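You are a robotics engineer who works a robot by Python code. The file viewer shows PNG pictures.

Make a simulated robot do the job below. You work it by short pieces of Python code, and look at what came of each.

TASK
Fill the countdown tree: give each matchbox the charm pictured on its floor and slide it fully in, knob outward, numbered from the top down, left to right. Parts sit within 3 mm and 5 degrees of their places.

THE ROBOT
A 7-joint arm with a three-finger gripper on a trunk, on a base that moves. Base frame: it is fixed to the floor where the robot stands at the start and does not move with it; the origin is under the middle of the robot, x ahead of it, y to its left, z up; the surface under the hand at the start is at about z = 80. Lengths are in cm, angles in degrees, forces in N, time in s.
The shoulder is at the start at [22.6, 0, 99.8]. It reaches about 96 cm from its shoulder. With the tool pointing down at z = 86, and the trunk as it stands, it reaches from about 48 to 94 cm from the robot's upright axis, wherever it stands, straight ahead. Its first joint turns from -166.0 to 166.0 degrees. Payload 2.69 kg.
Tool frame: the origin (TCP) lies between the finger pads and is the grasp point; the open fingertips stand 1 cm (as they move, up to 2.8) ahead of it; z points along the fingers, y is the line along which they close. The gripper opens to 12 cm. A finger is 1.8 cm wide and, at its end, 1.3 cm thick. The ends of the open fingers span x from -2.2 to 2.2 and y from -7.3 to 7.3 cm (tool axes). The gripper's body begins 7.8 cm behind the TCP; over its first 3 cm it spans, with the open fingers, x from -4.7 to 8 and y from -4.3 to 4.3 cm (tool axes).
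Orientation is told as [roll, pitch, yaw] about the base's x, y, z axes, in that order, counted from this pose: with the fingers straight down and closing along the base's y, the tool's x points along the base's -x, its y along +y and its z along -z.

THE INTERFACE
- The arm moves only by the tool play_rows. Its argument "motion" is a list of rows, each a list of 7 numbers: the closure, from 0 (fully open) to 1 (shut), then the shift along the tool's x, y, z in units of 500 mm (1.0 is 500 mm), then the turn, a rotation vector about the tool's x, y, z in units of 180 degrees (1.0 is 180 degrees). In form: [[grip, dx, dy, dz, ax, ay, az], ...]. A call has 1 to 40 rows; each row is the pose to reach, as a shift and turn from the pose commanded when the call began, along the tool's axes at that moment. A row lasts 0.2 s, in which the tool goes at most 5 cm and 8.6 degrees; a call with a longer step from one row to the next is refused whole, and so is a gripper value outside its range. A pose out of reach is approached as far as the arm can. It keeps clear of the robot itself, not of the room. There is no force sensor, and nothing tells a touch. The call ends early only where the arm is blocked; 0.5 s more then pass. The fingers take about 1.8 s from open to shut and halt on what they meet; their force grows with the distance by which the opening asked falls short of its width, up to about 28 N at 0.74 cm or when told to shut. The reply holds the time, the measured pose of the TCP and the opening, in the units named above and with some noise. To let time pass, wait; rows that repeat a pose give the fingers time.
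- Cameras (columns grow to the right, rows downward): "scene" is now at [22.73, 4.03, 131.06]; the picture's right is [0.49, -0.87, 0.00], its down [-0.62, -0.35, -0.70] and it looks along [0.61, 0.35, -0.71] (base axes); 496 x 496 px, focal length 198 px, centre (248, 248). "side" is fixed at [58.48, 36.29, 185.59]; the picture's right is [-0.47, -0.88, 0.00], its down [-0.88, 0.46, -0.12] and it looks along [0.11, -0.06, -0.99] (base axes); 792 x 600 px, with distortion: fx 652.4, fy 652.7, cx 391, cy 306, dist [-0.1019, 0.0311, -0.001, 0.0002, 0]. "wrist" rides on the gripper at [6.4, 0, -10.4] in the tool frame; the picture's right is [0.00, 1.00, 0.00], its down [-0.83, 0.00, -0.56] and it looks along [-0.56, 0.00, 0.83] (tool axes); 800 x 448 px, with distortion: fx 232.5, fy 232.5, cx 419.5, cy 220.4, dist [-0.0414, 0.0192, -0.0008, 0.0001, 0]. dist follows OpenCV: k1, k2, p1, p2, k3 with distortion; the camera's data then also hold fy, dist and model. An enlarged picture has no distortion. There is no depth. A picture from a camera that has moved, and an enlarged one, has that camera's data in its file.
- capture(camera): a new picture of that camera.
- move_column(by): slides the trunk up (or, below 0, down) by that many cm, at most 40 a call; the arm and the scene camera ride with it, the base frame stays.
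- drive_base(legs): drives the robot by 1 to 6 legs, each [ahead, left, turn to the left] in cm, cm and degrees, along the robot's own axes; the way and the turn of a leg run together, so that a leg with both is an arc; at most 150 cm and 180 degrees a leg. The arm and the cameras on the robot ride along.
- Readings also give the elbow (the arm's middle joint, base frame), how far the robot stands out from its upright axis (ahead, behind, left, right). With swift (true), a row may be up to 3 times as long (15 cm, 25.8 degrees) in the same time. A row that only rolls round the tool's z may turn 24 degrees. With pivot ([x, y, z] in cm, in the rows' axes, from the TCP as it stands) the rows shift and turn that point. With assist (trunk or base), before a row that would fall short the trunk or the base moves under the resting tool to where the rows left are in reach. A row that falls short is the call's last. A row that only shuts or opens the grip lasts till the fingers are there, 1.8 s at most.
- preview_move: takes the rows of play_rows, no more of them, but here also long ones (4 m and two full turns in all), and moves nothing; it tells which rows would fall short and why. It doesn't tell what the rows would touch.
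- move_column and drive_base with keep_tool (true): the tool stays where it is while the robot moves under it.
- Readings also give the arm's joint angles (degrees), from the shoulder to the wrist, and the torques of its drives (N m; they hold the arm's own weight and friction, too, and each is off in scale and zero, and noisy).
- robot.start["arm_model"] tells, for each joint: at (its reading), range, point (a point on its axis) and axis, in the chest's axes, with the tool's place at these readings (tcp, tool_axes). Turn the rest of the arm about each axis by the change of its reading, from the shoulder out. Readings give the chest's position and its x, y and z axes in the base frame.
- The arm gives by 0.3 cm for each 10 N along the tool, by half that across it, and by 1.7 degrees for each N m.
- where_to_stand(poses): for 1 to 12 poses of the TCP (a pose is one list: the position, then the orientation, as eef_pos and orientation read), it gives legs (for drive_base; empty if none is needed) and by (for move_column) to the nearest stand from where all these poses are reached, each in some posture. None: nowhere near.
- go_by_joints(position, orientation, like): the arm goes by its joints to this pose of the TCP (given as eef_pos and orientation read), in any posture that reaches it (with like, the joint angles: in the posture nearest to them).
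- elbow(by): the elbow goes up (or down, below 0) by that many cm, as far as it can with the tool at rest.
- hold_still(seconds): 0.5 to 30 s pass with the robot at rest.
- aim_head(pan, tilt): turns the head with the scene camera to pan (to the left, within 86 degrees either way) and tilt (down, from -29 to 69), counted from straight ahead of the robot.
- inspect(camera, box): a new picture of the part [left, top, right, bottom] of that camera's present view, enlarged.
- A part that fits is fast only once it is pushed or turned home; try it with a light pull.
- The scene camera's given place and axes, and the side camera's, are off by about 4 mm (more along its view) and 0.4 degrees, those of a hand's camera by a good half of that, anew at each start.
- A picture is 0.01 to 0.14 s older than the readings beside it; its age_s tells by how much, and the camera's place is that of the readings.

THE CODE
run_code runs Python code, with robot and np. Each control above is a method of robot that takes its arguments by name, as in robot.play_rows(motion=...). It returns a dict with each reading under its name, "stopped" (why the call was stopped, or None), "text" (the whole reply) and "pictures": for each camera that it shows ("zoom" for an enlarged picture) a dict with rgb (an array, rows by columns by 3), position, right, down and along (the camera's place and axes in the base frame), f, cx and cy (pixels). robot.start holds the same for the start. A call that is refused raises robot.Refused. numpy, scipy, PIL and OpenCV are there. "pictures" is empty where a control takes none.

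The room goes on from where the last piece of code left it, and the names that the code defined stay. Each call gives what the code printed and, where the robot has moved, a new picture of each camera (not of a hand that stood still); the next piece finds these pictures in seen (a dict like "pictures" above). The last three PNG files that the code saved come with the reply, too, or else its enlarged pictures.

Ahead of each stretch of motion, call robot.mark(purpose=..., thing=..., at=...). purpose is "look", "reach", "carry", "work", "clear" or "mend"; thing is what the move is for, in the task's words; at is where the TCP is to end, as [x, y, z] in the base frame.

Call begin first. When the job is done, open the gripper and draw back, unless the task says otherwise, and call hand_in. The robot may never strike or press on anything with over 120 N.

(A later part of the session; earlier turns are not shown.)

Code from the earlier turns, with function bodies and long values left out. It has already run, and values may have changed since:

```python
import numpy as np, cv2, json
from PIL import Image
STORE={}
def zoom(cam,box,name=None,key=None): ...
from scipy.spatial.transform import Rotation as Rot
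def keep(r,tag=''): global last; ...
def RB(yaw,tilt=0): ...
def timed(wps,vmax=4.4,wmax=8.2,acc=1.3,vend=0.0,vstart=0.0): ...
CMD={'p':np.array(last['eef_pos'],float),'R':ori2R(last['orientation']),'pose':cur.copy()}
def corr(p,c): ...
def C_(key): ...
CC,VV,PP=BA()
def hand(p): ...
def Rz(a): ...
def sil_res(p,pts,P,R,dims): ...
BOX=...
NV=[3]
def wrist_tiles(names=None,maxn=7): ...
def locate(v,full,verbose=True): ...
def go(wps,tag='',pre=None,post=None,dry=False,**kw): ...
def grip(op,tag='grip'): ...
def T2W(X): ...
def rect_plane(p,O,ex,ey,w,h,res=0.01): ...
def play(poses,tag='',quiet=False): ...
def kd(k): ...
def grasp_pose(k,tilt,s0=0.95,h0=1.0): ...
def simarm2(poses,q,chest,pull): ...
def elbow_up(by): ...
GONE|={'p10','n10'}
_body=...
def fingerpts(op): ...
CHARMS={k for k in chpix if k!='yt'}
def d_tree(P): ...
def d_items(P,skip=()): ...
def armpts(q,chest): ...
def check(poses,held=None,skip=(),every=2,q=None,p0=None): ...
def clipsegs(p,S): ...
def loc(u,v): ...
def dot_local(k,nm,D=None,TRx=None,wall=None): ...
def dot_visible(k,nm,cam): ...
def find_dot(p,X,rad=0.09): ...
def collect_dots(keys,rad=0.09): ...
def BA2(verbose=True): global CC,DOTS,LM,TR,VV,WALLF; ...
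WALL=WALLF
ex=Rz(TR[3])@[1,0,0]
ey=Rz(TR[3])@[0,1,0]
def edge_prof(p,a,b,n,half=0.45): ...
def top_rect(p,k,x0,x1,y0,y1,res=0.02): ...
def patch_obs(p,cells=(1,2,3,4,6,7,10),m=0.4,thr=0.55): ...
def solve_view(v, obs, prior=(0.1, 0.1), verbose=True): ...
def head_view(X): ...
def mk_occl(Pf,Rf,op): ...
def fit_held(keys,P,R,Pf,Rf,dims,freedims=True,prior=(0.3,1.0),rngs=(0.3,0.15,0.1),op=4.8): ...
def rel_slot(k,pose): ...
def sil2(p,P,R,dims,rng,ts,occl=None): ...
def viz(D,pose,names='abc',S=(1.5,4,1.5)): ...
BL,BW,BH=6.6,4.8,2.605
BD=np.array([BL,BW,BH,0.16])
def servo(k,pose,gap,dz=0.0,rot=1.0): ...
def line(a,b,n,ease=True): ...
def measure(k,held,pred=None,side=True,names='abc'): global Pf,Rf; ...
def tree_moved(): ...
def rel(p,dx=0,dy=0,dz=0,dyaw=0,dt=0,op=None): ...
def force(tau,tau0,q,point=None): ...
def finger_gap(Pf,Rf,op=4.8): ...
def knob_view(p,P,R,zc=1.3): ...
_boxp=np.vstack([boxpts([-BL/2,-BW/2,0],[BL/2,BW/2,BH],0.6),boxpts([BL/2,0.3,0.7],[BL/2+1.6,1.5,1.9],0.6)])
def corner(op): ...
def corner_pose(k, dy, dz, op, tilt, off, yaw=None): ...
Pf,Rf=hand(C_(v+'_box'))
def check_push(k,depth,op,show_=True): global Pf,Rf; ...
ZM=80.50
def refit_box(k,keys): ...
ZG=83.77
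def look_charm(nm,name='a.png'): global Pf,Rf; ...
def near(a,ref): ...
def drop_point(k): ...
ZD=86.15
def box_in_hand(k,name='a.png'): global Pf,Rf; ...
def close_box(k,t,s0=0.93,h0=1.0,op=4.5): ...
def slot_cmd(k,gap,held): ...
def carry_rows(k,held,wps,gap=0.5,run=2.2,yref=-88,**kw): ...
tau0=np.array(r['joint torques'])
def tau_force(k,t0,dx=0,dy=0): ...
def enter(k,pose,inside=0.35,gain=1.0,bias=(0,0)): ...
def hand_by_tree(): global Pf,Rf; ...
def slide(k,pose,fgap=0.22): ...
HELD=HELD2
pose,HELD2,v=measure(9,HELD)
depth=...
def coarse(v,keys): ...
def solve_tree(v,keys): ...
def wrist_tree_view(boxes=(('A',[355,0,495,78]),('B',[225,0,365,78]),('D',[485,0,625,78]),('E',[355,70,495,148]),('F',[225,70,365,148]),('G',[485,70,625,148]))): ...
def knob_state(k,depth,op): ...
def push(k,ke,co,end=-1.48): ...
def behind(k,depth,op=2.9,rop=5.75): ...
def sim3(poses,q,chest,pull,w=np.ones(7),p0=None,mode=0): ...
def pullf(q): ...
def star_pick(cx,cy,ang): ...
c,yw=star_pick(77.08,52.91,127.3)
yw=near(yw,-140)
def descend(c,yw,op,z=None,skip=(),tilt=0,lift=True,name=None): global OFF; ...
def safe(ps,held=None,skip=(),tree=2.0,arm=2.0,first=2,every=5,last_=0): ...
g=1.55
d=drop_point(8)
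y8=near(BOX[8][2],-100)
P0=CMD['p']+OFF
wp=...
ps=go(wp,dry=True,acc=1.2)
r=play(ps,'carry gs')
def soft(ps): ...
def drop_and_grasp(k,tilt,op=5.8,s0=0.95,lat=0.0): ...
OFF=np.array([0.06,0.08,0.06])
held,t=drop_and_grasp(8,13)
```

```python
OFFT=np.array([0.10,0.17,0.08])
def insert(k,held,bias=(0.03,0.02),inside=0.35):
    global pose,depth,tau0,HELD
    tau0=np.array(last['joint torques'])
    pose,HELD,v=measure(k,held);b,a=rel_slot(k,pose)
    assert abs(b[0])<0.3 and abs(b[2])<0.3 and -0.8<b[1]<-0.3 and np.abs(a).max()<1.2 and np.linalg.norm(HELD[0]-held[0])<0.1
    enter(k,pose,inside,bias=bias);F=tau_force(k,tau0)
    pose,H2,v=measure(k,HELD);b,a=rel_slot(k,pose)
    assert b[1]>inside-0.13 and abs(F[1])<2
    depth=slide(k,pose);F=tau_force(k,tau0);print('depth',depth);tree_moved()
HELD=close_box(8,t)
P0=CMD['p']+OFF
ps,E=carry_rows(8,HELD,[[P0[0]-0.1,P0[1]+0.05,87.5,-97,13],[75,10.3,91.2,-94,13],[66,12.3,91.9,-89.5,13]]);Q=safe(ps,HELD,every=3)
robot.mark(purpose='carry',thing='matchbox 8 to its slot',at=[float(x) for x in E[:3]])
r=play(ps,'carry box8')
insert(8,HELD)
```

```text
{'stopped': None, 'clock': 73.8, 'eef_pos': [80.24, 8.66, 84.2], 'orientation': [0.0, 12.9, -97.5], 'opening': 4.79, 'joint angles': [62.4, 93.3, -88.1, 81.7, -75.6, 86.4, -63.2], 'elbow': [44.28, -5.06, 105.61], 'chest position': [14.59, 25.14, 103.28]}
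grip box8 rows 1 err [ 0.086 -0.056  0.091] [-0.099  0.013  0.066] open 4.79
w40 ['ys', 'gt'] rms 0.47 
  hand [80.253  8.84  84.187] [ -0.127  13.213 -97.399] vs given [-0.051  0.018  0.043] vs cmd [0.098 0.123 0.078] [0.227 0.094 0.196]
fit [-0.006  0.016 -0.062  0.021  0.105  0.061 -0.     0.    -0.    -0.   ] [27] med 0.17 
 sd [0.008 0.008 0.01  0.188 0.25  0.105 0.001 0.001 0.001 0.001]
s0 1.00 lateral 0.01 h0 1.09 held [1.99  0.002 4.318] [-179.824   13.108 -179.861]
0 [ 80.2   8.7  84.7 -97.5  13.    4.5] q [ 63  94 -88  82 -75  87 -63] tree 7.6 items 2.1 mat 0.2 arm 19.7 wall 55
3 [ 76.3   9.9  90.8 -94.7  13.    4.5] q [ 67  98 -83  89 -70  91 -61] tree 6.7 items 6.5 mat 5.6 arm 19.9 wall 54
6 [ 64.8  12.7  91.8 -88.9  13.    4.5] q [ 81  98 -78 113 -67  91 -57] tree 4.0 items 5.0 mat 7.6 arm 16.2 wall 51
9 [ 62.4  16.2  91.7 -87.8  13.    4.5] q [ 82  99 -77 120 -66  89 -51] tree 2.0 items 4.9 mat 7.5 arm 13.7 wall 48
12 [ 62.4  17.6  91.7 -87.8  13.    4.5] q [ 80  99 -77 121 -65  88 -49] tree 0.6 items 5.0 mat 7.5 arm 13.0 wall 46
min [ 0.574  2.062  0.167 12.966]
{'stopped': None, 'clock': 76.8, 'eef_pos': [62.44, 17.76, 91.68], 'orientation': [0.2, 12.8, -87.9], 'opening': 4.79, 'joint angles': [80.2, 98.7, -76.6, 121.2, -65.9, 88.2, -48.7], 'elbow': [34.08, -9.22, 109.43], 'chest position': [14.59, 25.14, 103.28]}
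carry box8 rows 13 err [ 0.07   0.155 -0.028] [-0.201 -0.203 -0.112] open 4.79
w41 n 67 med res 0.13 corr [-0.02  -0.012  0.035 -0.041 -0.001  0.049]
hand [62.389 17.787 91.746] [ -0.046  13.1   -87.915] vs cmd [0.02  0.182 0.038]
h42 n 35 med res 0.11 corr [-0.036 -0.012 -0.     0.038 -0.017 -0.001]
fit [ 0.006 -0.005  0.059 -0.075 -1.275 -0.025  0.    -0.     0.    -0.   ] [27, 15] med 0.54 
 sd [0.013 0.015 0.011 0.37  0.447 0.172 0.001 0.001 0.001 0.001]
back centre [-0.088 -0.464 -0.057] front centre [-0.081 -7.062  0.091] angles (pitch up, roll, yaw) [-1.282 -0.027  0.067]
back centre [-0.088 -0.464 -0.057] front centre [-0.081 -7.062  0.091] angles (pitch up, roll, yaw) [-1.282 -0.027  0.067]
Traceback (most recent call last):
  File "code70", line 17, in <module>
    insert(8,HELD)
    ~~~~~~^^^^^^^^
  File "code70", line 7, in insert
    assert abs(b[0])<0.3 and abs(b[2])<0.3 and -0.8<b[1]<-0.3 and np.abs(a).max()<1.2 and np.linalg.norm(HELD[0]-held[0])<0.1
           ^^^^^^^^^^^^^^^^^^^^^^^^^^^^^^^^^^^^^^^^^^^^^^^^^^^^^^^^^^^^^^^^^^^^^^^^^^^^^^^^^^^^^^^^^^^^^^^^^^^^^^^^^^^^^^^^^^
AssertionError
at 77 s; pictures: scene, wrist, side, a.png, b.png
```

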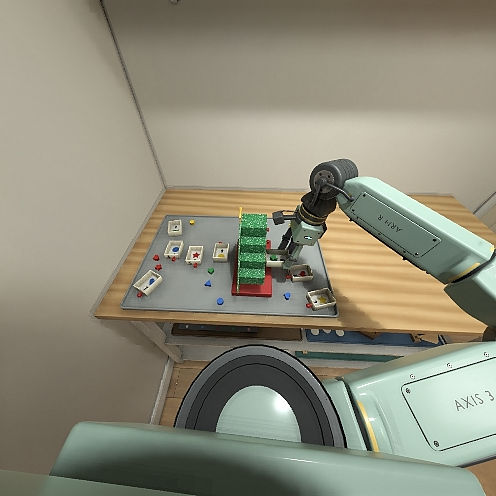

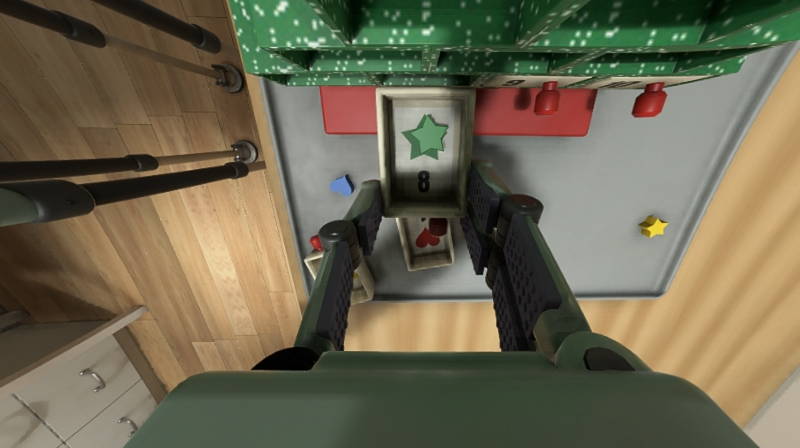

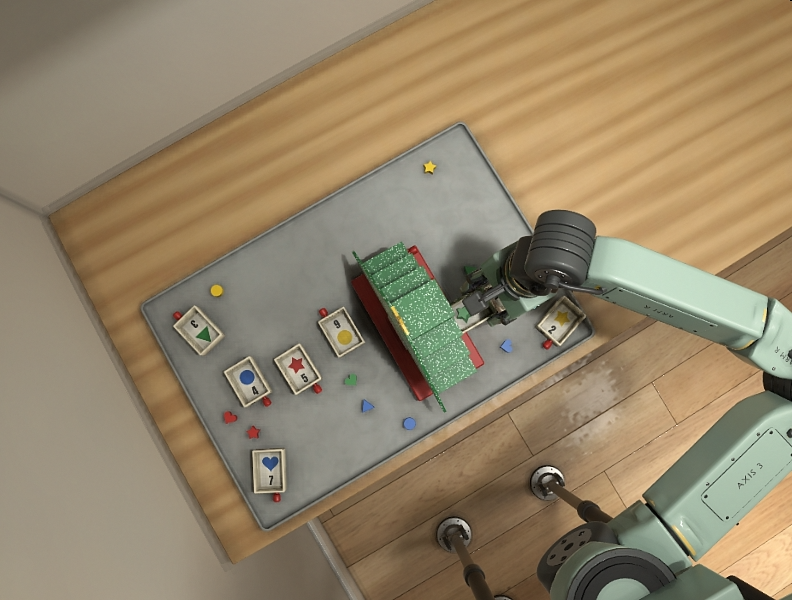

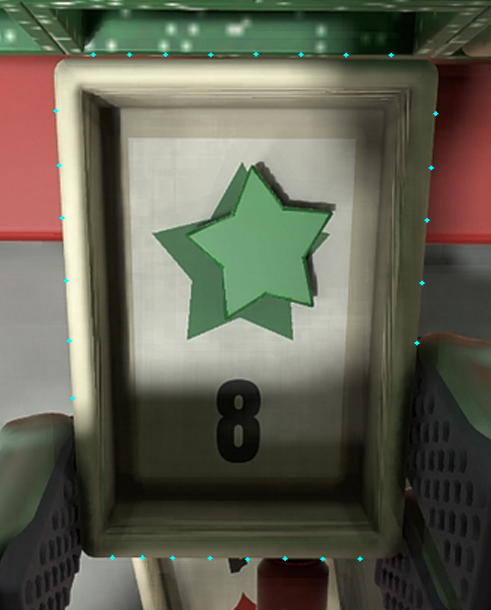

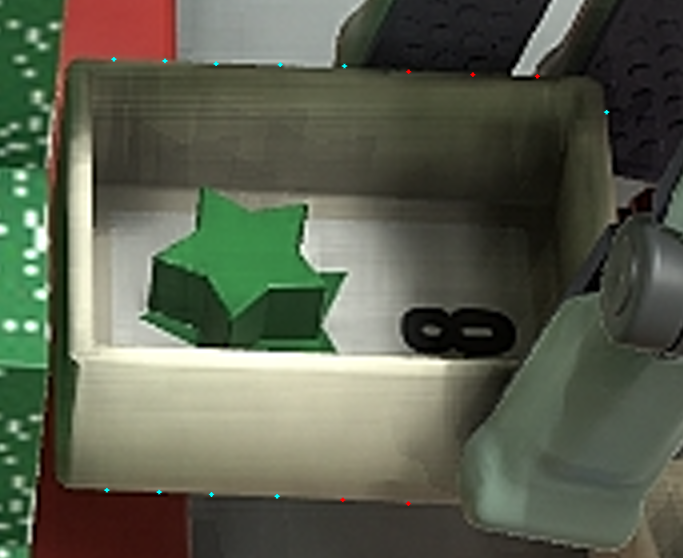

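```python
def slip(ka,kb):
    out=[]
    for bx in((345,262,425,340),(335,120,455,255)):
        x0,y0,x1,y1=bx;hp=lambda p:(lambda g:g/(cv2.GaussianBlur(g,(0,0),12)+5))(cv2.cvtColor(p['rgb'],cv2.COLOR_RGB2GRAY).astype(np.float32))
        A=hp(STORE[ka])[y0:y1,x0:x1];B=hp(STORE[kb])[y0-15:y1+15,x0-15:x1+15];R=cv2.matchTemplate(B,A,cv2.TM_CCOEFF_NORMED)
        R2=cv2.resize(R,None,fx=8,fy=8,interpolation=cv2.INTER_CUBIC);j,i=np.unravel_index(R2.argmax(),R2.shape);out.append((round((i+.5)/8-15.5,1),round((j+.5)/8-15.5,1),round(float(R.max()),2)))
    return [tuple(float(x) for x in o) for o in out]
def measure(k,held,names='ab'):
    global Pf,Rf
    v=wrist_tree_view();Pf,Rf=hand(C_(v+'_box'));print('hand vs cmd',Pf-CMD['p'],'slip px (number, charm)',slip(GRIPKEY,v+'_box'))
    P,R=Pf+Rf@held[0],Rf@held[1];hv=head_view(P+[0,0,1.3]);keys=[v+'_box',hv+'_box']
    pose,D=fit_held(keys,P,R,Pf,Rf,BD,False,prior=(0.03,0.2),rngs=(0.045,))
    print('head edge residuals',np.round(sil_res(D[1][0],D[1][1],*pose),2) if D[1][1] else None)
    viz(D,pose,names);return pose,(Rf.T@(pose[0]-Pf),Rf.T@pose[1]),v
_close_box=close_box
def close_box(k,t,**kw):
    global GRIPKEY,HELD0
    held=_close_box(k,t,**kw);GRIPKEY=f'w{NV[0]-1}_box';HELD0=held;return held
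GRIPKEY='w40_box'
HELD0=(np.array([1.99,0.002,4.318]),Rot.from_euler('xyz',[-179.824,13.108,-179.861],degrees=True).as_matrix())
pose,HELD,v=measure(8,HELD0);b,a=rel_slot(8,pose)
```

```text
w43 n 67 med res 0.13 corr [-0.019 -0.012  0.034 -0.041 -0.001  0.049]
hand vs cmd [0.02  0.182 0.038] slip px (number, charm) [(-0.1, -0.1, 0.89), (-0.2, -0.1, 0.9)]
h44 n 35 med res 0.12 corr [-0.036 -0.011 -0.     0.038 -0.017 -0.001]
fit [-0.002 -0.002  0.01  -0.031 -0.02  -0.049  0.     0.     0.    -0.   ] [25, 15] med 0.34 
 sd [0.006 0.008 0.009 0.184 0.175 0.114 0.001 0.001 0.001 0.001]
head edge residuals [-0.01 -0.   -0.01  0.01 -0.04 -0.01 -0.02 -0.    0.01  0.01  0.01 -0.    0.01  0.01  0.  ]
back centre [-0.084 -0.482 -0.033] front centre [-0.079 -7.082 -0.03 ] angles (pitch up, roll, yaw) [-0.028 -0.068  0.044]
at 77 s; pictures: a.png, b.png
```

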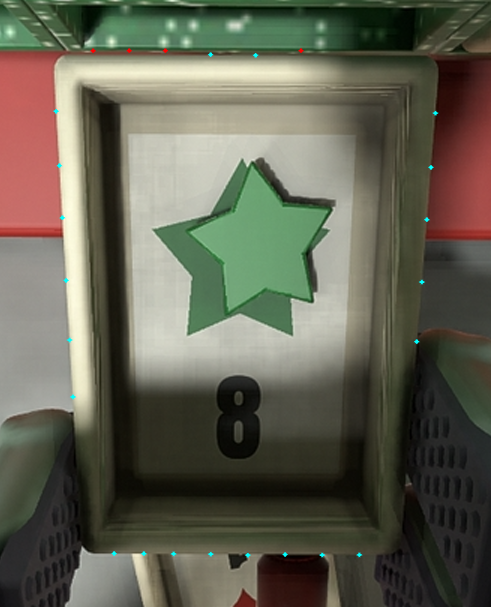

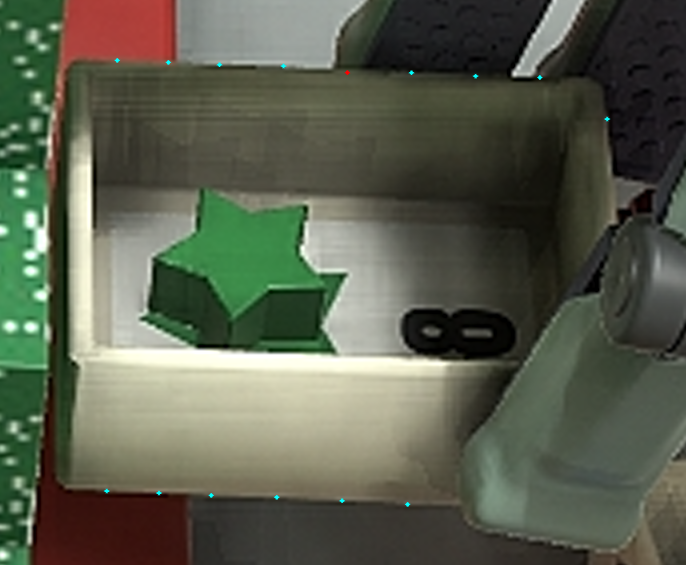

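```python
def feed(k,pose,bias=(0.02,0.02),inside=0.35):
    global depth,tau0
    tau0=np.array(last['joint torques']);b,a=rel_slot(k,pose)
    assert abs(b[0])<0.3 and abs(b[2])<0.3 and -0.8<b[1]<-0.3 and np.abs(a).max()<1.0
    enter(k,pose,inside,bias=bias);F=tau_force(k,tau0)
    pose,H2,v=measure(k,HELD0);b,a=rel_slot(k,pose)
    assert b[1]>inside-0.13 and abs(F[1])<2
    depth=slide(k,pose);F=tau_force(k,tau0);print('depth',depth);assert np.linalg.norm(F)<4
feed(8,pose,bias=(0.01,0.02))
ke,co=behind(8,depth)
push(8,ke,co)
def knobs(z_t,name='b.png',x0=-12,wd=24):
    p=zoom('wrist',[230,100,700,200]);pc=corr(p,CC['w'])
    Image.fromarray(rect_plane(pc,T2W([x0,0.6,z_t+WALL+1.3])[0],ex,-ey,wd,2.8,0.02)).save(name)
knobs(0,x0=-5,wd=16)
```

```text
back centre [-0.084 -0.482 -0.033] front centre [-0.079 -7.082 -0.03 ] angles (pitch up, roll, yaw) [-0.028 -0.068  0.044]
back centre [-0.084 -0.482 -0.033] front centre [-0.079 -7.082 -0.03 ] angles (pitch up, roll, yaw) [-0.028 -0.068  0.044]
{'stopped': None, 'clock': 78.2, 'eef_pos': [62.3, 18.65, 91.76], 'orientation': [0.1, 12.8, -87.9], 'opening': 4.79, 'joint angles': [79.2, 99.0, -76.5, 121.6, -65.8, 87.8, -47.4], 'elbow': [34.67, -9.1, 109.6], 'chest position': [14.59, 25.15, 103.28]}
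enter8 rows 6 err [-0.134  0.211 -0.   ] [-0.218 -0.106 -0.068] open 4.79
force [0.2 0.4 0.3]
w45 n 60 med res 0.11 corr [ 0.083  0.059  0.042 -0.054  0.139 -0.104]
hand vs cmd [-0.01   0.202  0.071] slip px (number, charm) [(-0.1, -0.1, 0.88), (-0.2, -0.1, 0.9)]
h46 n 35 med res 0.1 corr [-0.03  -0.01   0.005  0.042 -0.017 -0.005]
fit [-0.003 -0.    -0.004 -0.05   0.016  0.079 -0.     0.     0.    -0.   ] [19, 9] med 0.28 
 sd [0.007 0.008 0.012 0.2   0.191 0.114 0.001 0.001 0.001 0.001]
head edge residuals [-0.01 -0.01 -0.06  0.01  0.02 -0.    0.    0.01 -0.01]
back centre [-0.026  0.369  0.036] front centre [-0.008 -6.231  0.04 ] angles (pitch up, roll, yaw) [-0.031 -0.039  0.158]
back centre [-0.026  0.369  0.036] front centre [-0.008 -6.231  0.04 ] angles (pitch up, roll, yaw) [-0.031 -0.039  0.158]
{'stopped': None, 'clock': 80.3, 'eef_pos': [62.37, 21.4, 91.75], 'orientation': [0.2, 13.1, -87.8], 'opening': 4.79, 'joint angles': [76.2, 99.6, -76.7, 122.9, -65.8, 86.2, -43.5], 'elbow': [36.27, -8.37, 110.16], 'chest position': [14.57, 25.13, 103.28]}
slide8 rows 5 err [0.003 0.105 0.026] [ 0.085 -0.192  0.009] open 4.79
force [-2.7 -0.9  0.4]
depth 3.1846471955051685
{'stopped': None, 'clock': 82.7, 'eef_pos': [61.41, 16.07, 90.77], 'orientation': [0.1, 12.8, -87.7], 'opening': 2.88, 'joint angles': [83.0, 97.4, -77.1, 122.1, -66.8, 88.8, -51.1], 'elbow': [32.43, -9.86, 108.78], 'chest position': [14.59, 25.14, 103.28]}
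behind8 rows 8 err [ 0.148  0.111 -0.053] [-0.218 -0.106  0.132] open 2.88
w47 n 30 med res 0.11 corr [-0.042  0.035 -0.013  0.042 -0.083 -0.048]
hand vs cmd [0.184 0.178 0.07 ]
h48 n 36 med res 0.14 corr [-0.027 -0.017  0.001  0.045 -0.006 -0.006]
fit [-0.055  0.051  0.017 -0.041  0.367  0.88  -0.     0.     0.    -0.   ] [20, 13] med 0.35 
 sd [0.006 0.018 0.019 0.464 0.27  0.128 0.001 0.001 0.001 0.001]
knob end [ 1.026 -4.97  -0.178] corner [ 1.039 -5.526 -0.635]
nominal corner [ 0.899 -5.555 -0.64 ]
{'stopped': None, 'clock': 84.6, 'eef_pos': [61.28, 20.09, 91.02], 'orientation': [0.1, 12.6, -87.7], 'opening': 2.88, 'joint angles': [79.2, 99.5, -77.1, 124.5, -65.8, 86.0, -45.0], 'elbow': [34.54, -9.19, 109.82], 'chest position': [14.63, 25.03, 103.17]}
push8 rows 8 err [ 0.024  0.054 -0.031] [-0.418 -0.114  0.132] open 2.88
force [-0.5 -2.5 -1.2]
w49 n 31 med res 0.05 corr [ 0.011 -0.023 -0.024  0.042  0.092  0.014]
hand vs cmd [0.072 0.087 0.039]
corner [ 1.054 -1.541 -0.44 ]
tree shift px (near, top, far; 1 px = 0.023 cm) [([-0.3, 0.2], 0.99), ([-0.3, 0.3], 0.98), ([-0.4, 0.3], 0.99)]
at 85 s; pictures: scene, wrist, side, a.png, b.png
```

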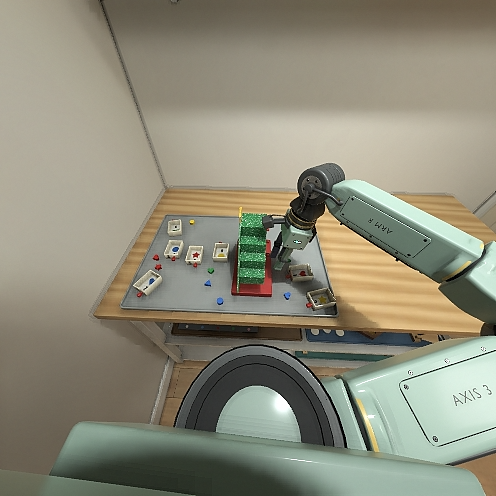

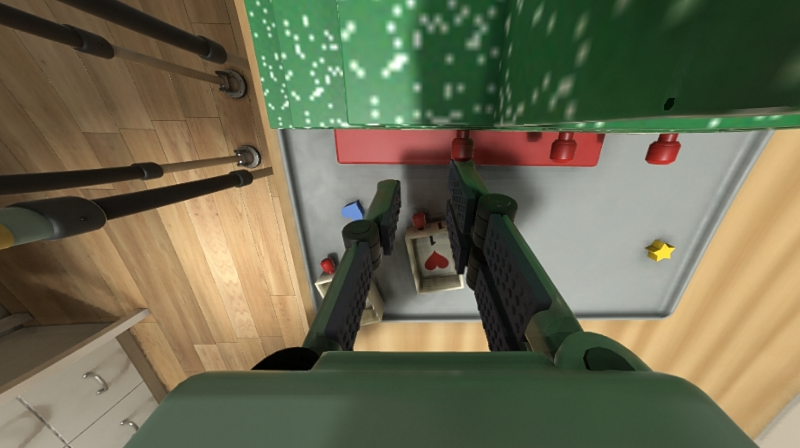

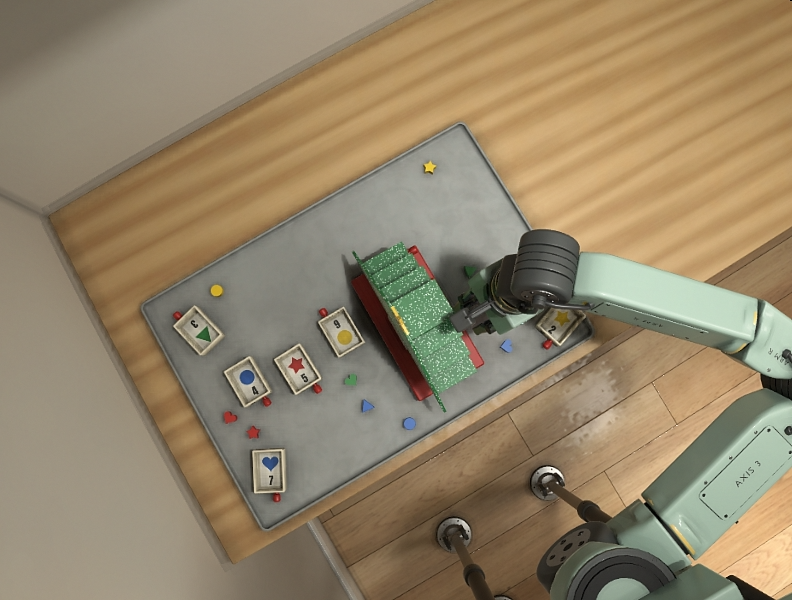

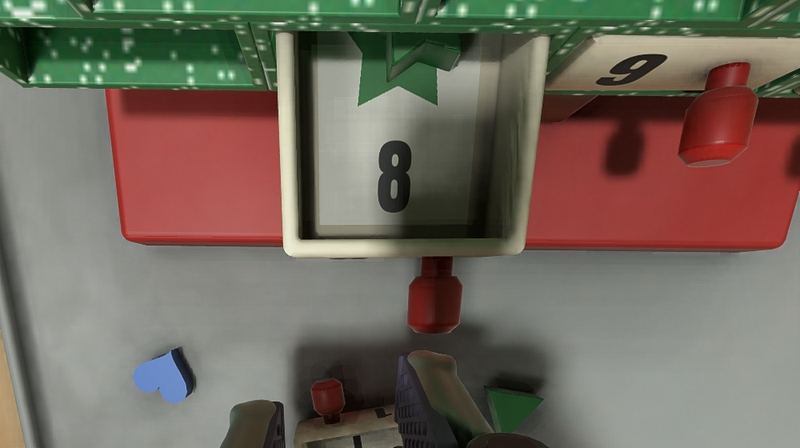

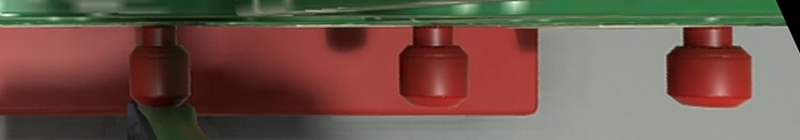

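```python
OFF=np.array([0.08,0.12,0.08])
c=np.array([54.92,17.10]);yw=-200.2;p0=CMD['pose'].copy();P0=p0[:3]+OFF
wp=[[*(P0-2.2*ey+[0,0,0.2]),p0[3]-4,12,2.8],[58,15.6,90.5,-130,7,2.75],[55.4,16.6,88.5,-180,1.5,2.7],[c[0],c[1],86,yw,0,2.7],[c[0],c[1],ZG,yw,0,2.7]]
ps=soft(go(wp,dry=True,acc=1.2));Q=safe(ps,skip=('bh',),every=2)
robot.mark(purpose='reach',thing='blue heart charm',at=[float(c[0]),float(c[1]),ZG])
r=play(ps,'to bh')
look_charm('bh')
```

```text
0 [ 61.3  19.5  91.1 -88.7  12.8   2.9] q [ 80  99 -77 124 -66  86 -45] tree -0.1 items 5.2 mat 7.4 arm 11.6 wall 44
2 [ 61.2  17.3  91.2 -96.3  11.2   2.8] q [ 83 101 -77 125 -67  86 -40] tree 1.2 items 5.0 mat 7.6 arm 12.4 wall 46
4 [  59.9   16.    91.  -111.     9.2    2.8] q [ 87 103 -77 128 -68  83 -26] tree 1.0 items 4.8 mat 7.4 arm 12.6 wall 47
6 [  58.2   15.5   90.5 -126.6    7.4    2.8] q [ 90 107 -78 132 -68  80 -10] tree 1.2 items 4.5 mat 7.0 arm 12.7 wall 48
8 [  57.1   15.6   90.1 -142.1    5.6    2.7] q [ 91 109 -78 135 -69  80   7] tree 1.9 items 4.3 mat 6.6 arm 12.4 wall 48
10 [  56.3   15.9   89.6 -157.6    3.8    2.7] q [ 90 109 -78 136 -70  80  25] tree 3.1 items 3.8 mat 6.2 arm 11.9 wall 50
12 [  55.6   16.3   88.8 -173.1    2.1    2.7] q [ 89 109 -79 138 -71  81  42] tree 3.9 items 3.6 mat 5.5 arm 11.0 wall 50
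14 [  55.1   16.7   87.9 -188.6    0.8    2.7] q [ 88 109 -81 138 -71  82  59] tree 3.4 items 3.4 mat 4.6 arm 10.1 wall 49
16 [  54.8   17.    85.9 -200.2    0.     2.7] q [ 87 108 -84 139 -74  80  72] tree 1.9 items 2.5 mat 2.6 arm 8.7 wall 49
18 [  54.8   17.    83.8 -200.2    0.     2.7] q [ 86 107 -88 140 -77  79  73] tree 1.8 items 2.5 mat 0.6 arm 8.0 wall 49
19 [  54.8   17.    83.7 -200.2    0.     2.7] q [ 86 107 -88 140 -78  79  73] tree 1.8 items 2.5 mat 0.5 arm 7.9 wall 49
min [-0.058  2.516  0.455  7.922]
{'stopped': None, 'clock': 88.9, 'eef_pos': [54.84, 17.11, 83.73], 'orientation': [0.0, 0.2, 159.9], 'opening': 2.76, 'joint angles': [85.9, 106.9, -88.1, 139.4, -77.5, 78.4, 72.6], 'elbow': [30.76, -8.75, 113.8], 'chest position': [14.63, 25.05, 103.15]}
to bh rows 20 err [0.   0.13 0.04] [-0.069 -0.188  0.1  ] open 2.76
w50 ['bh'] rms 0.26 
  hand [54.952 17.095 83.694] [ -0.242   0.387 159.953] vs given [-0.011 -0.05  -0.002] vs cmd [0.112 0.115 0.004] [ 0.094 -0.447  0.154]
charm centre in tool axes [-0.025  0.233  2.605] tip z 80.8796878913454
at 89 s; pictures: scene, wrist, side, a.png
```

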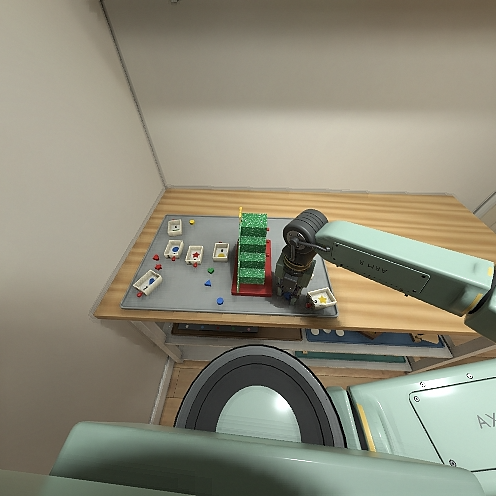

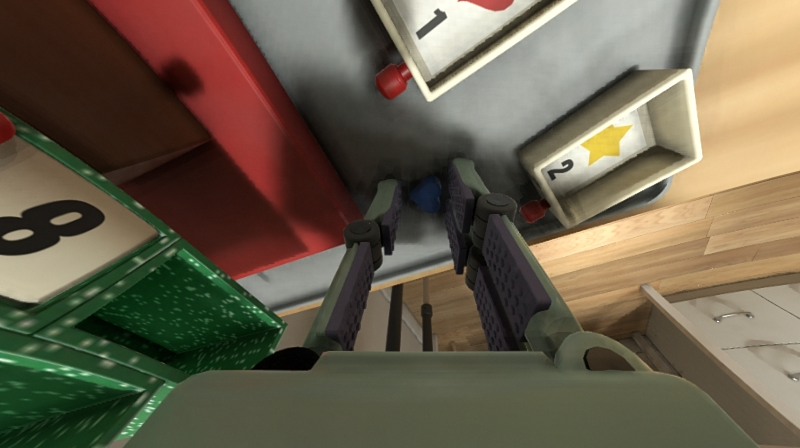

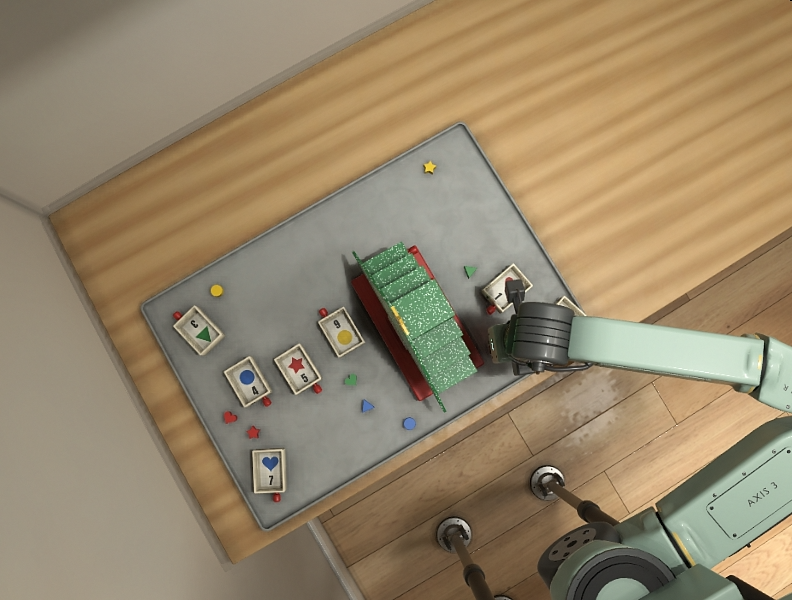

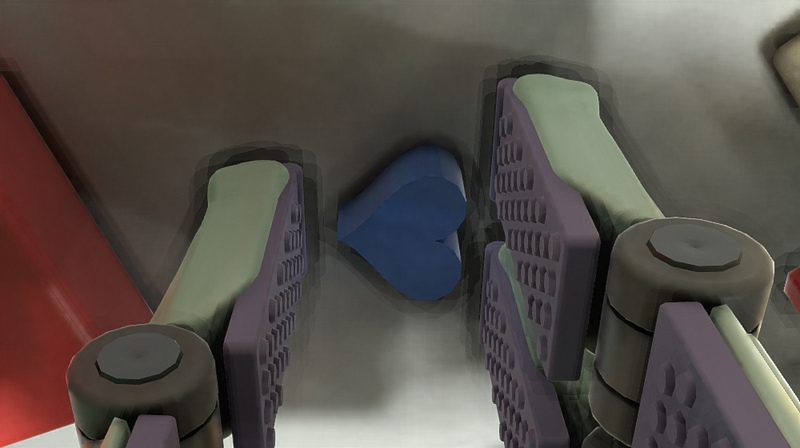

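```python
CH=np.array([14.66,25.15,103.15])
def clear_table(poses,held=None,skip=(),q=None,p0=None):
    Q=simarm2(poses,last['joint angles'] if q is None else q,CH,pullf);prev=np.array(CMD['pose'] if p0 is None else p0);rows=[]
    for p,q in zip(poses,Q):
        dt=di=dm=dw=99
        for pp in((p+prev)/2,p):
            R=RB(pp[3],pp[4]);H=np.vstack([_body,fingerpts(max(pp[5],BW) if held is not None else pp[5])])
            if held is not None: H=np.vstack([H,held[0]+_boxp@held[1].T])
            H=pp[:3]+OFF+H@R.T;dt=min(dt,d_tree(H).min());di=min(di,d_items(H,skip).min());dm=min(dm,H[:,2].min()-ZM);dw=min(dw,71-H[:,1].max())
        rows.append((dt,di,dm,d_tree(armpts(q,CH)).min(),dw));prev=p
    return np.array(rows),Q
def safe(ps,held=None,skip=(),tree=1.7,arm=2.0,items=0.15,first=2,tail=0,every=None,q=None,p0=None):
    C,Q=clear_table(ps,held,skip,q,p0);f=lambda a:' '.join('%.1f'%min(x,9.9) for x in a)
    print('tree ',f(C[:,0]),'\nitems',f(C[:,1]),'\narm  ',f(C[:,3]),'\nmat %.2f wall %.1f'%(C[:,2].min(),C[:,4].min()),'q end',np.round(Q[-1]),'j7',np.round([Q[:,6].min(),Q[:,6].max()]),'j4max',round(Q[:,3].max()))
    assert C[first:len(C)-tail,0].min()>tree and C[:,3].min()>arm and C[:,1].min()>items and C[:,4].min()>2 and np.abs(Q[:,6]).max()<168 and Q[:,3].max()<145;return Q
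g=1.35;r=grip(g);assert 1.6<r['opening']<2.2
GONE.add('bh');CHARMS.discard('bh')
d=drop_point(7);y7=near(BOX[7][2],-200);P0=CMD['p']+OFF
wp=[[P0[0]-0.1,P0[1]-0.1,87,yw,0,g],[53.5,18,96,yw-1,0,g],[52.5,29,101,yw-2,0,g],[54.3,48,97.5,y7,0,g],[d[0],d[1]-0.6,90,y7,0,g],[d[0],d[1],ZD,y7,0,g]]
ps=soft(go(wp,dry=True,acc=1.2));Q=safe(ps)
G=grasp_pose(7,12);ps2=soft(timed([ps[-1],[*(G-0.8*kd(7)+[0,0,1.5]),y7,9,5.8],[*G,y7,12,5.8]],acc=1.1))
try: safe(ps2,skip=(7,),q=Q[-1],p0=ps[-1])
except AssertionError: print('grasp not safe')
```

```text
{'stopped': None, 'clock': 89.9, 'eef_pos': [54.84, 17.11, 83.72], 'orientation': [0.0, 0.2, 159.9], 'opening': 1.88, 'joint angles': [85.9, 106.9, -88.1, 139.4, -77.5, 78.4, 72.6], 'elbow': [30.76, -8.75, 113.8], 'chest position': [14.63, 25.05, 103.15]}
grip rows 1 err [0.   0.13 0.03] [-0.069 -0.188  0.1  ] open 1.88
tree  2.2 2.5 3.3 4.2 4.3 3.3 3.8 3.4 3.1 3.9 5.6 8.7 9.9 9.9 9.9 9.9 9.9 9.9 9.9 
items 3.2 3.1 3.5 6.0 9.8 9.9 9.9 9.9 9.9 9.9 9.9 9.9 9.9 8.1 5.3 2.6 0.8 0.4 0.3 
arm   8.1 8.9 9.9 9.9 9.9 9.9 9.9 9.9 9.9 9.9 9.9 9.9 9.9 8.3 6.2 4.5 3.5 3.2 3.1 
mat 0.78 wall 7.3 q end [ 10. 104. -90. 112. -77.  85. 126.] j7 [ 71. 126.] j4max 139
tree  9.9 9.9 9.9 9.9 9.9 9.9 9.9 9.9 9.9 9.9 
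items 3.2 3.2 3.3 3.4 3.7 4.3 5.3 5.9 6.2 6.2 
arm   3.1 3.1 3.2 3.3 3.6 3.4 4.0 3.8 3.7 3.6 
mat 0.72 wall 3.8 q end [  0. 107. -95. 116. -84.  88. 139.] j7 [126. 139.] j4max 116
at 90 s; pictures: scene, wrist, side
```

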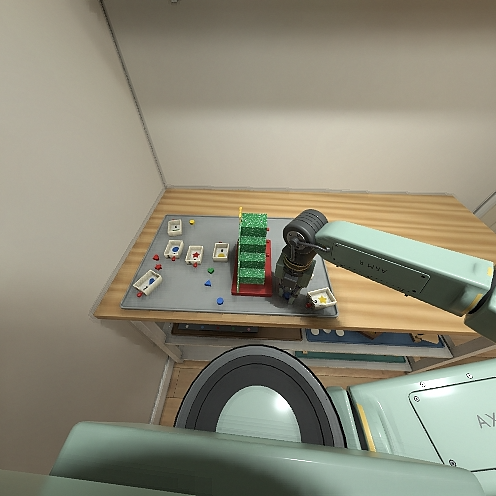

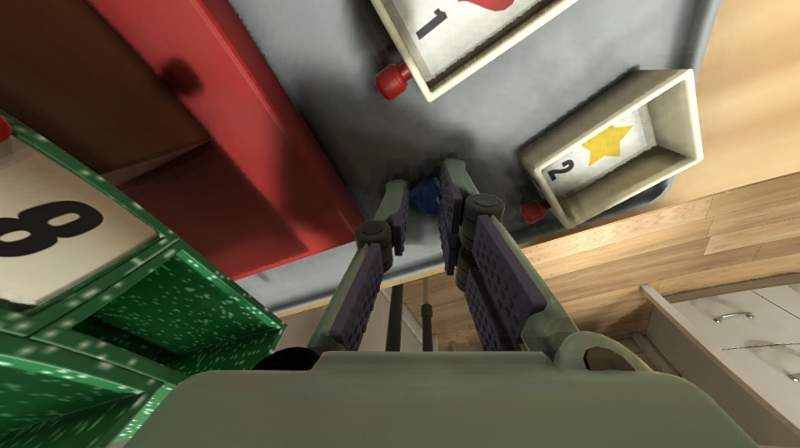

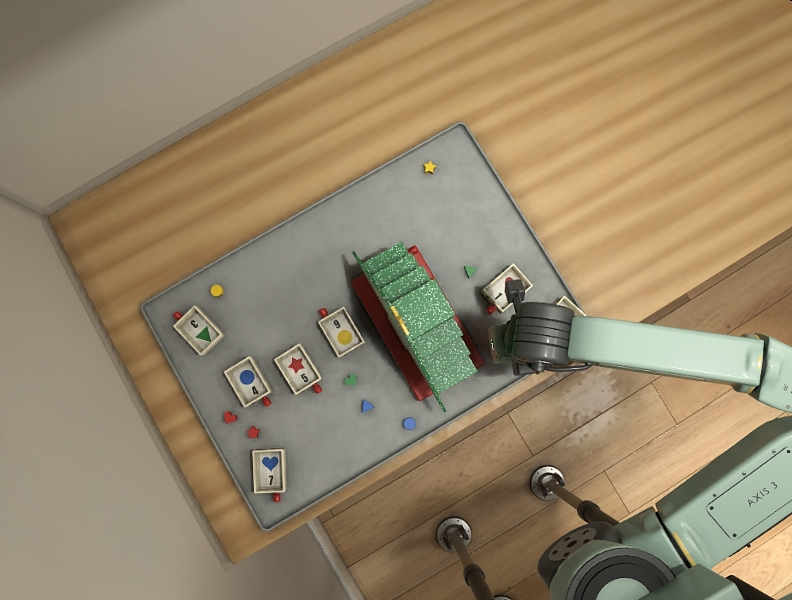

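```python
def armclr(): 
    c=d_tree(armpts(np.array(last['joint angles']),CH)).min();print('arm clearance',round(c,1));return c
robot.mark(purpose='carry',thing='blue heart charm to matchbox 7',at=[float(d[0]),float(d[1]),ZD])
r=play(ps,'carry bh');armclr()
zoom('wrist',[330,110,510,270],'a.png');
```

```text
{'stopped': None, 'clock': 94.0, 'eef_pos': [56.14, 58.56, 86.2], 'orientation': [-0.1, 0.2, 155.5], 'opening': 1.88, 'joint angles': [9.8, 104.5, -90.0, 111.3, -76.7, 84.8, 125.4], 'elbow': [59.6, 22.58, 112.17], 'chest position': [14.64, 25.05, 103.16]}
carry bh rows 19 err [-0.046  0.04   0.13 ] [ 0.008 -0.223  0.134] open 1.88
arm clearance 3.5
at 94 s; pictures: scene, wrist, side, a.png
```

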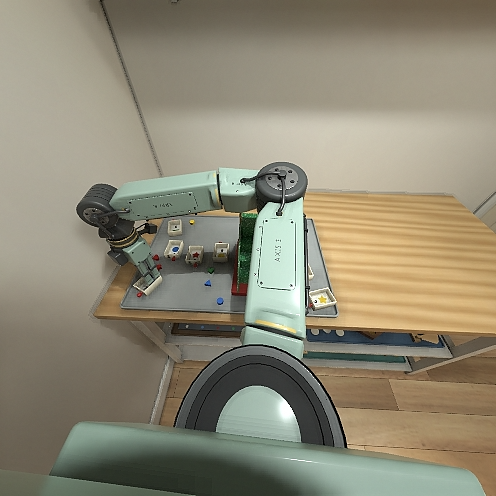

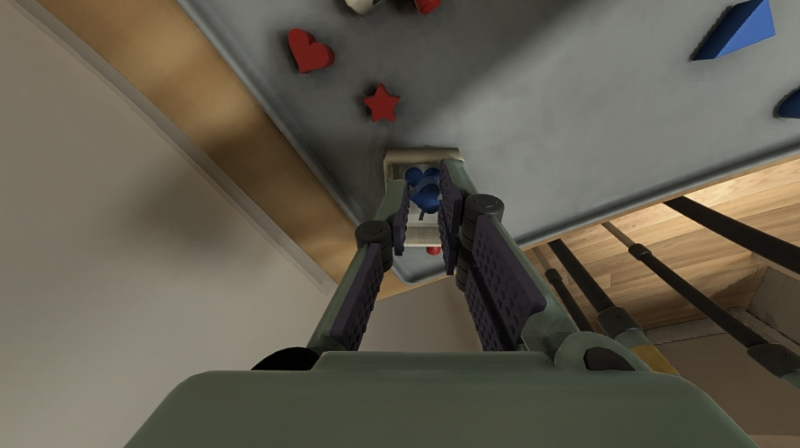

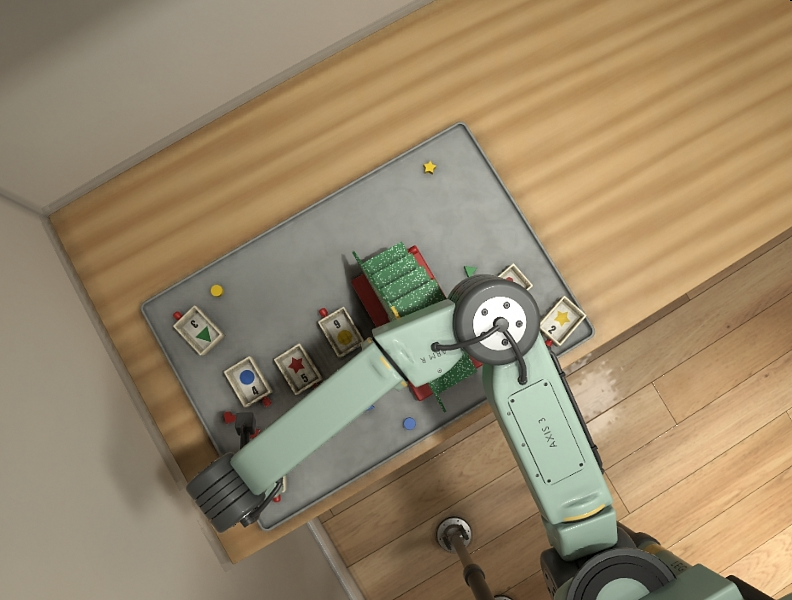

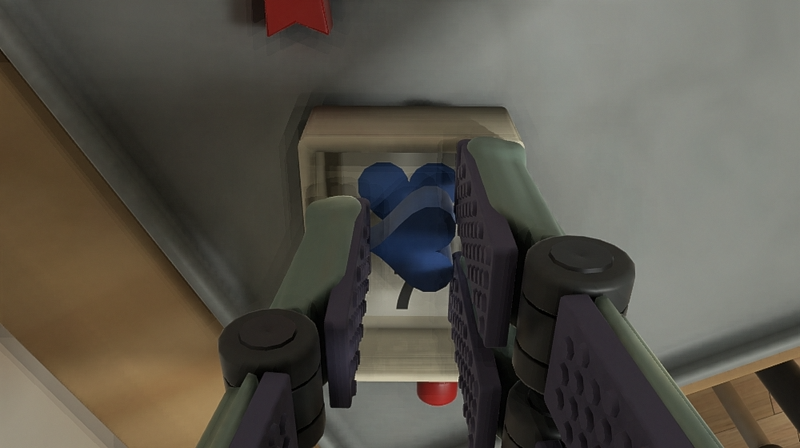

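```python
def drop_and_grasp(k,tilt,op=5.8,s0=0.92,lat=0.0,h0=1.0,items=0.15):
    G=grasp_pose(k,tilt,s0=s0,h0=h0)+Rz(BOX[k][2])@[0,lat,0];yk=near(BOX[k][2],CMD['pose'][3])
    M=G-0.8*kd(k)+[0,0,1.5];p0=CMD['pose'].copy();p0[5]=op
    ps=soft(timed([p0,[*(M-OFF),yk,tilt*0.75,op],[*(G-OFF),yk,tilt,op]],acc=1.1));safe(ps,skip=(k,),arm=1.5,p0=p0,items=items)
    robot.mark(purpose='clear',thing='charm in matchbox %d'%k,at=[float(x) for x in CMD['p']])
    grip(op,'release');GONE.add(f'p{k}')
    robot.mark(purpose='reach',thing='matchbox %d'%k,at=[float(x) for x in G])
    play(ps,'to box%d'%k);armclr();return box_in_hand(k)
OFF=np.array([0.02,0.04,0.1])
held,t=drop_and_grasp(7,12,5.75,h0=1.05)
```

```text
tree  9.9 9.9 9.9 9.9 9.9 9.9 
items 3.5 4.1 5.1 5.9 6.2 6.3 
arm   3.7 3.8 4.1 4.1 3.8 3.7 
mat 0.68 wall 3.9 q end [  0. 107. -95. 116. -84.  87. 139.] j7 [127. 139.] j4max 116
{'stopped': None, 'clock': 95.0, 'eef_pos': [56.13, 58.55, 86.19], 'orientation': [-0.1, 0.2, 155.5], 'opening': 5.72, 'joint angles': [9.8, 104.5, -90.0, 111.3, -76.7, 84.8, 125.4], 'elbow': [59.6, 22.58, 112.17], 'chest position': [14.63, 25.05, 103.16]}
release rows 1 err [-0.056  0.03   0.12 ] [ 0.008 -0.223  0.134] open 5.72
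{'stopped': None, 'clock': 96.7, 'eef_pos': [52.43, 60.41, 84.04], 'orientation': [-0.1, 11.8, 155.5], 'opening': 5.72, 'joint angles': [0.1, 108.7, -95.7, 115.9, -83.4, 85.7, 138.9], 'elbow': [58.58, 28.47, 114.59], 'chest position': [14.63, 25.05, 103.16]}
to box7 rows 6 err [-0.044  0.08  -0.089] [0.172 0.141 0.155] open 5.72
arm clearance 4.5
w51 ['n7'] rms 0.36 
  hand [52.477 60.435 84.232] [ -0.33   12.164 155.538] vs given [-0.054 -0.062  0.007] vs cmd [0.003 0.105 0.103] [ 0.226 -0.283  0.242]
fit [ 0.025 -0.    -0.008  0.032  0.046  0.045 -0.     0.    -0.    -0.   ] [32] med 0.15 
 sd [0.006 0.007 0.009 0.191 0.187 0.073 0.001 0.001 0.001 0.001]
s0 0.91 lateral -0.07 h0 1.07 held [2.112 0.085 4.281] [-179.602   12.117 -179.799]
at 97 s; pictures: scene, wrist, side, a.png
```

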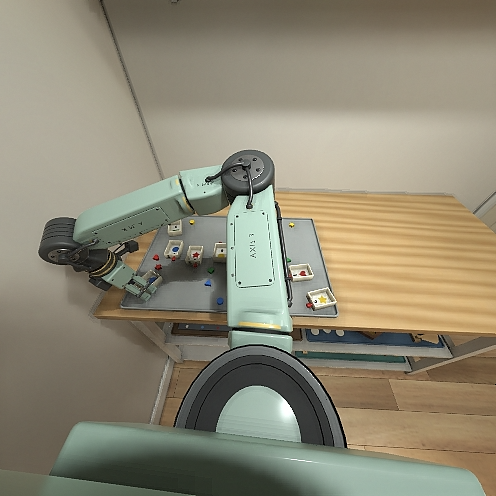

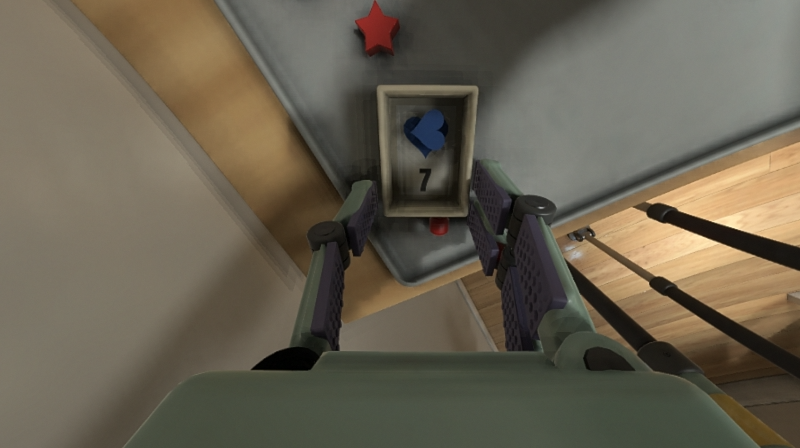

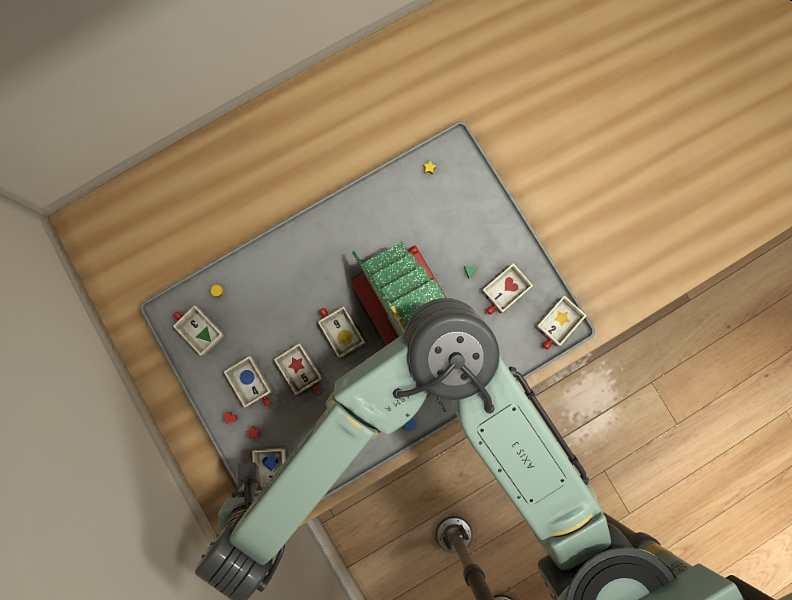

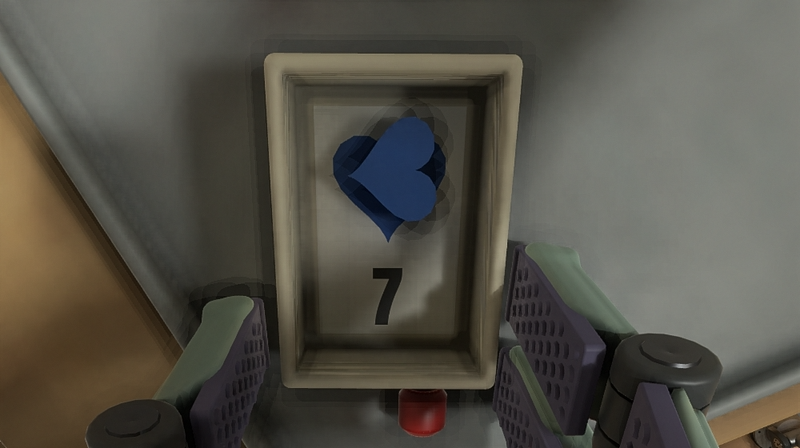

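```python
HELD=close_box(7,t);OFF=np.array([0.08,0.12,0.08])
P0=CMD['p']+OFF;OFFT=np.array([0.06,0.17,0.07])
ps,E=carry_rows(7,HELD,[[P0[0]+0.1,P0[1]-0.2,88,-203,12],[53.5,52,99,-186,12],[54.8,36,105.8,-152,12],[55.3,20,104.5,-118,12],[56.2,13,96,-96,12]])
Q=safe(ps,HELD,tail=4)
robot.mark(purpose='carry',thing='matchbox 7 to its slot',at=[float(x) for x in E[:3]])
r=play(ps,'carry box7')
pose,HELD,v=measure(7,HELD0);b,a=rel_slot(7,pose)
```

```text
{'stopped': None, 'clock': 97.2, 'eef_pos': [52.44, 60.4, 84.04], 'orientation': [-0.1, 11.8, 155.5], 'opening': 4.8, 'joint angles': [0.1, 108.7, -95.7, 115.9, -83.4, 85.7, 138.9], 'elbow': [59.02, 28.55, 114.45], 'chest position': [14.63, 25.05, 103.16]}
grip box7 rows 1 err [-0.034  0.07  -0.089] [0.172 0.141 0.155] open 4.8
w52 [] rms 0.0 
  hand [52.54  60.496 84.217] [ -0.363  12.17  155.517] vs given [0. 0. 0.] vs cmd [0.066 0.166 0.088] [ 0.252 -0.302  0.227]
fit [ 0.045 -0.153  0.043  0.021  0.07   0.008 -0.     0.     0.    -0.   ] [27] med 0.22 
 sd [0.007 0.008 0.01  0.189 0.206 0.105 0.001 0.001 0.001 0.001]
s0 0.96 lateral 0.00 h0 1.00 held [2.075 0.015 4.205] [-179.577   12.099 -179.776]
tree  9.9 9.9 9.9 9.9 9.9 9.9 9.9 9.9 9.3 6.6 4.2 2.0 1.0 1.3 1.5 2.0 2.7 4.1 4.7 4.0 2.7 1.9 1.3 0.8 0.5 
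items 1.4 1.5 2.6 5.2 8.3 9.9 9.9 9.9 9.9 9.9 9.9 9.9 9.9 9.9 9.9 9.9 9.9 9.9 7.4 5.2 5.0 5.0 5.0 5.2 5.3 
arm   4.4 4.7 5.5 6.5 7.7 9.9 9.9 9.9 9.9 9.9 9.9 9.9 9.9 9.9 9.9 9.9 9.9 9.9 9.9 9.9 9.9 9.9 9.9 9.9 9.9 
mat 0.26 wall 3.8 q end [ 85.  89. -69. 130. -68.  97. -43.] j7 [-48. 139.] j4max 130
Traceback (most recent call last):
  File "code77", line 5, in <module>
    Q=safe(ps,HELD,tail=4)
  File "code74", line 16, in safe
    assert C[first:len(C)-tail,0].min()>tree and C[:,3].min()>arm and C[:,1].min()>items and C[:,4].min()>2 and np.abs(Q[:,6]).max()<168 and Q[:,3].max()<145;return Q
           ^^^^^^^^^^^^^^^^^^^^^^^^^^^^^^^^^^^^^^^^^^^^^^^^^^^^^^^^^^^^^^^^^^^^^^^^^^^^^^^^^^^^^^^^^^^^^^^^^^^^^^^^^^^^^^^^^^^^^^^^^^^^^^^^^^^^^^^^^^^^^^^^^^
AssertionError
at 97 s; pictures: scene, wrist, side, a.png
```

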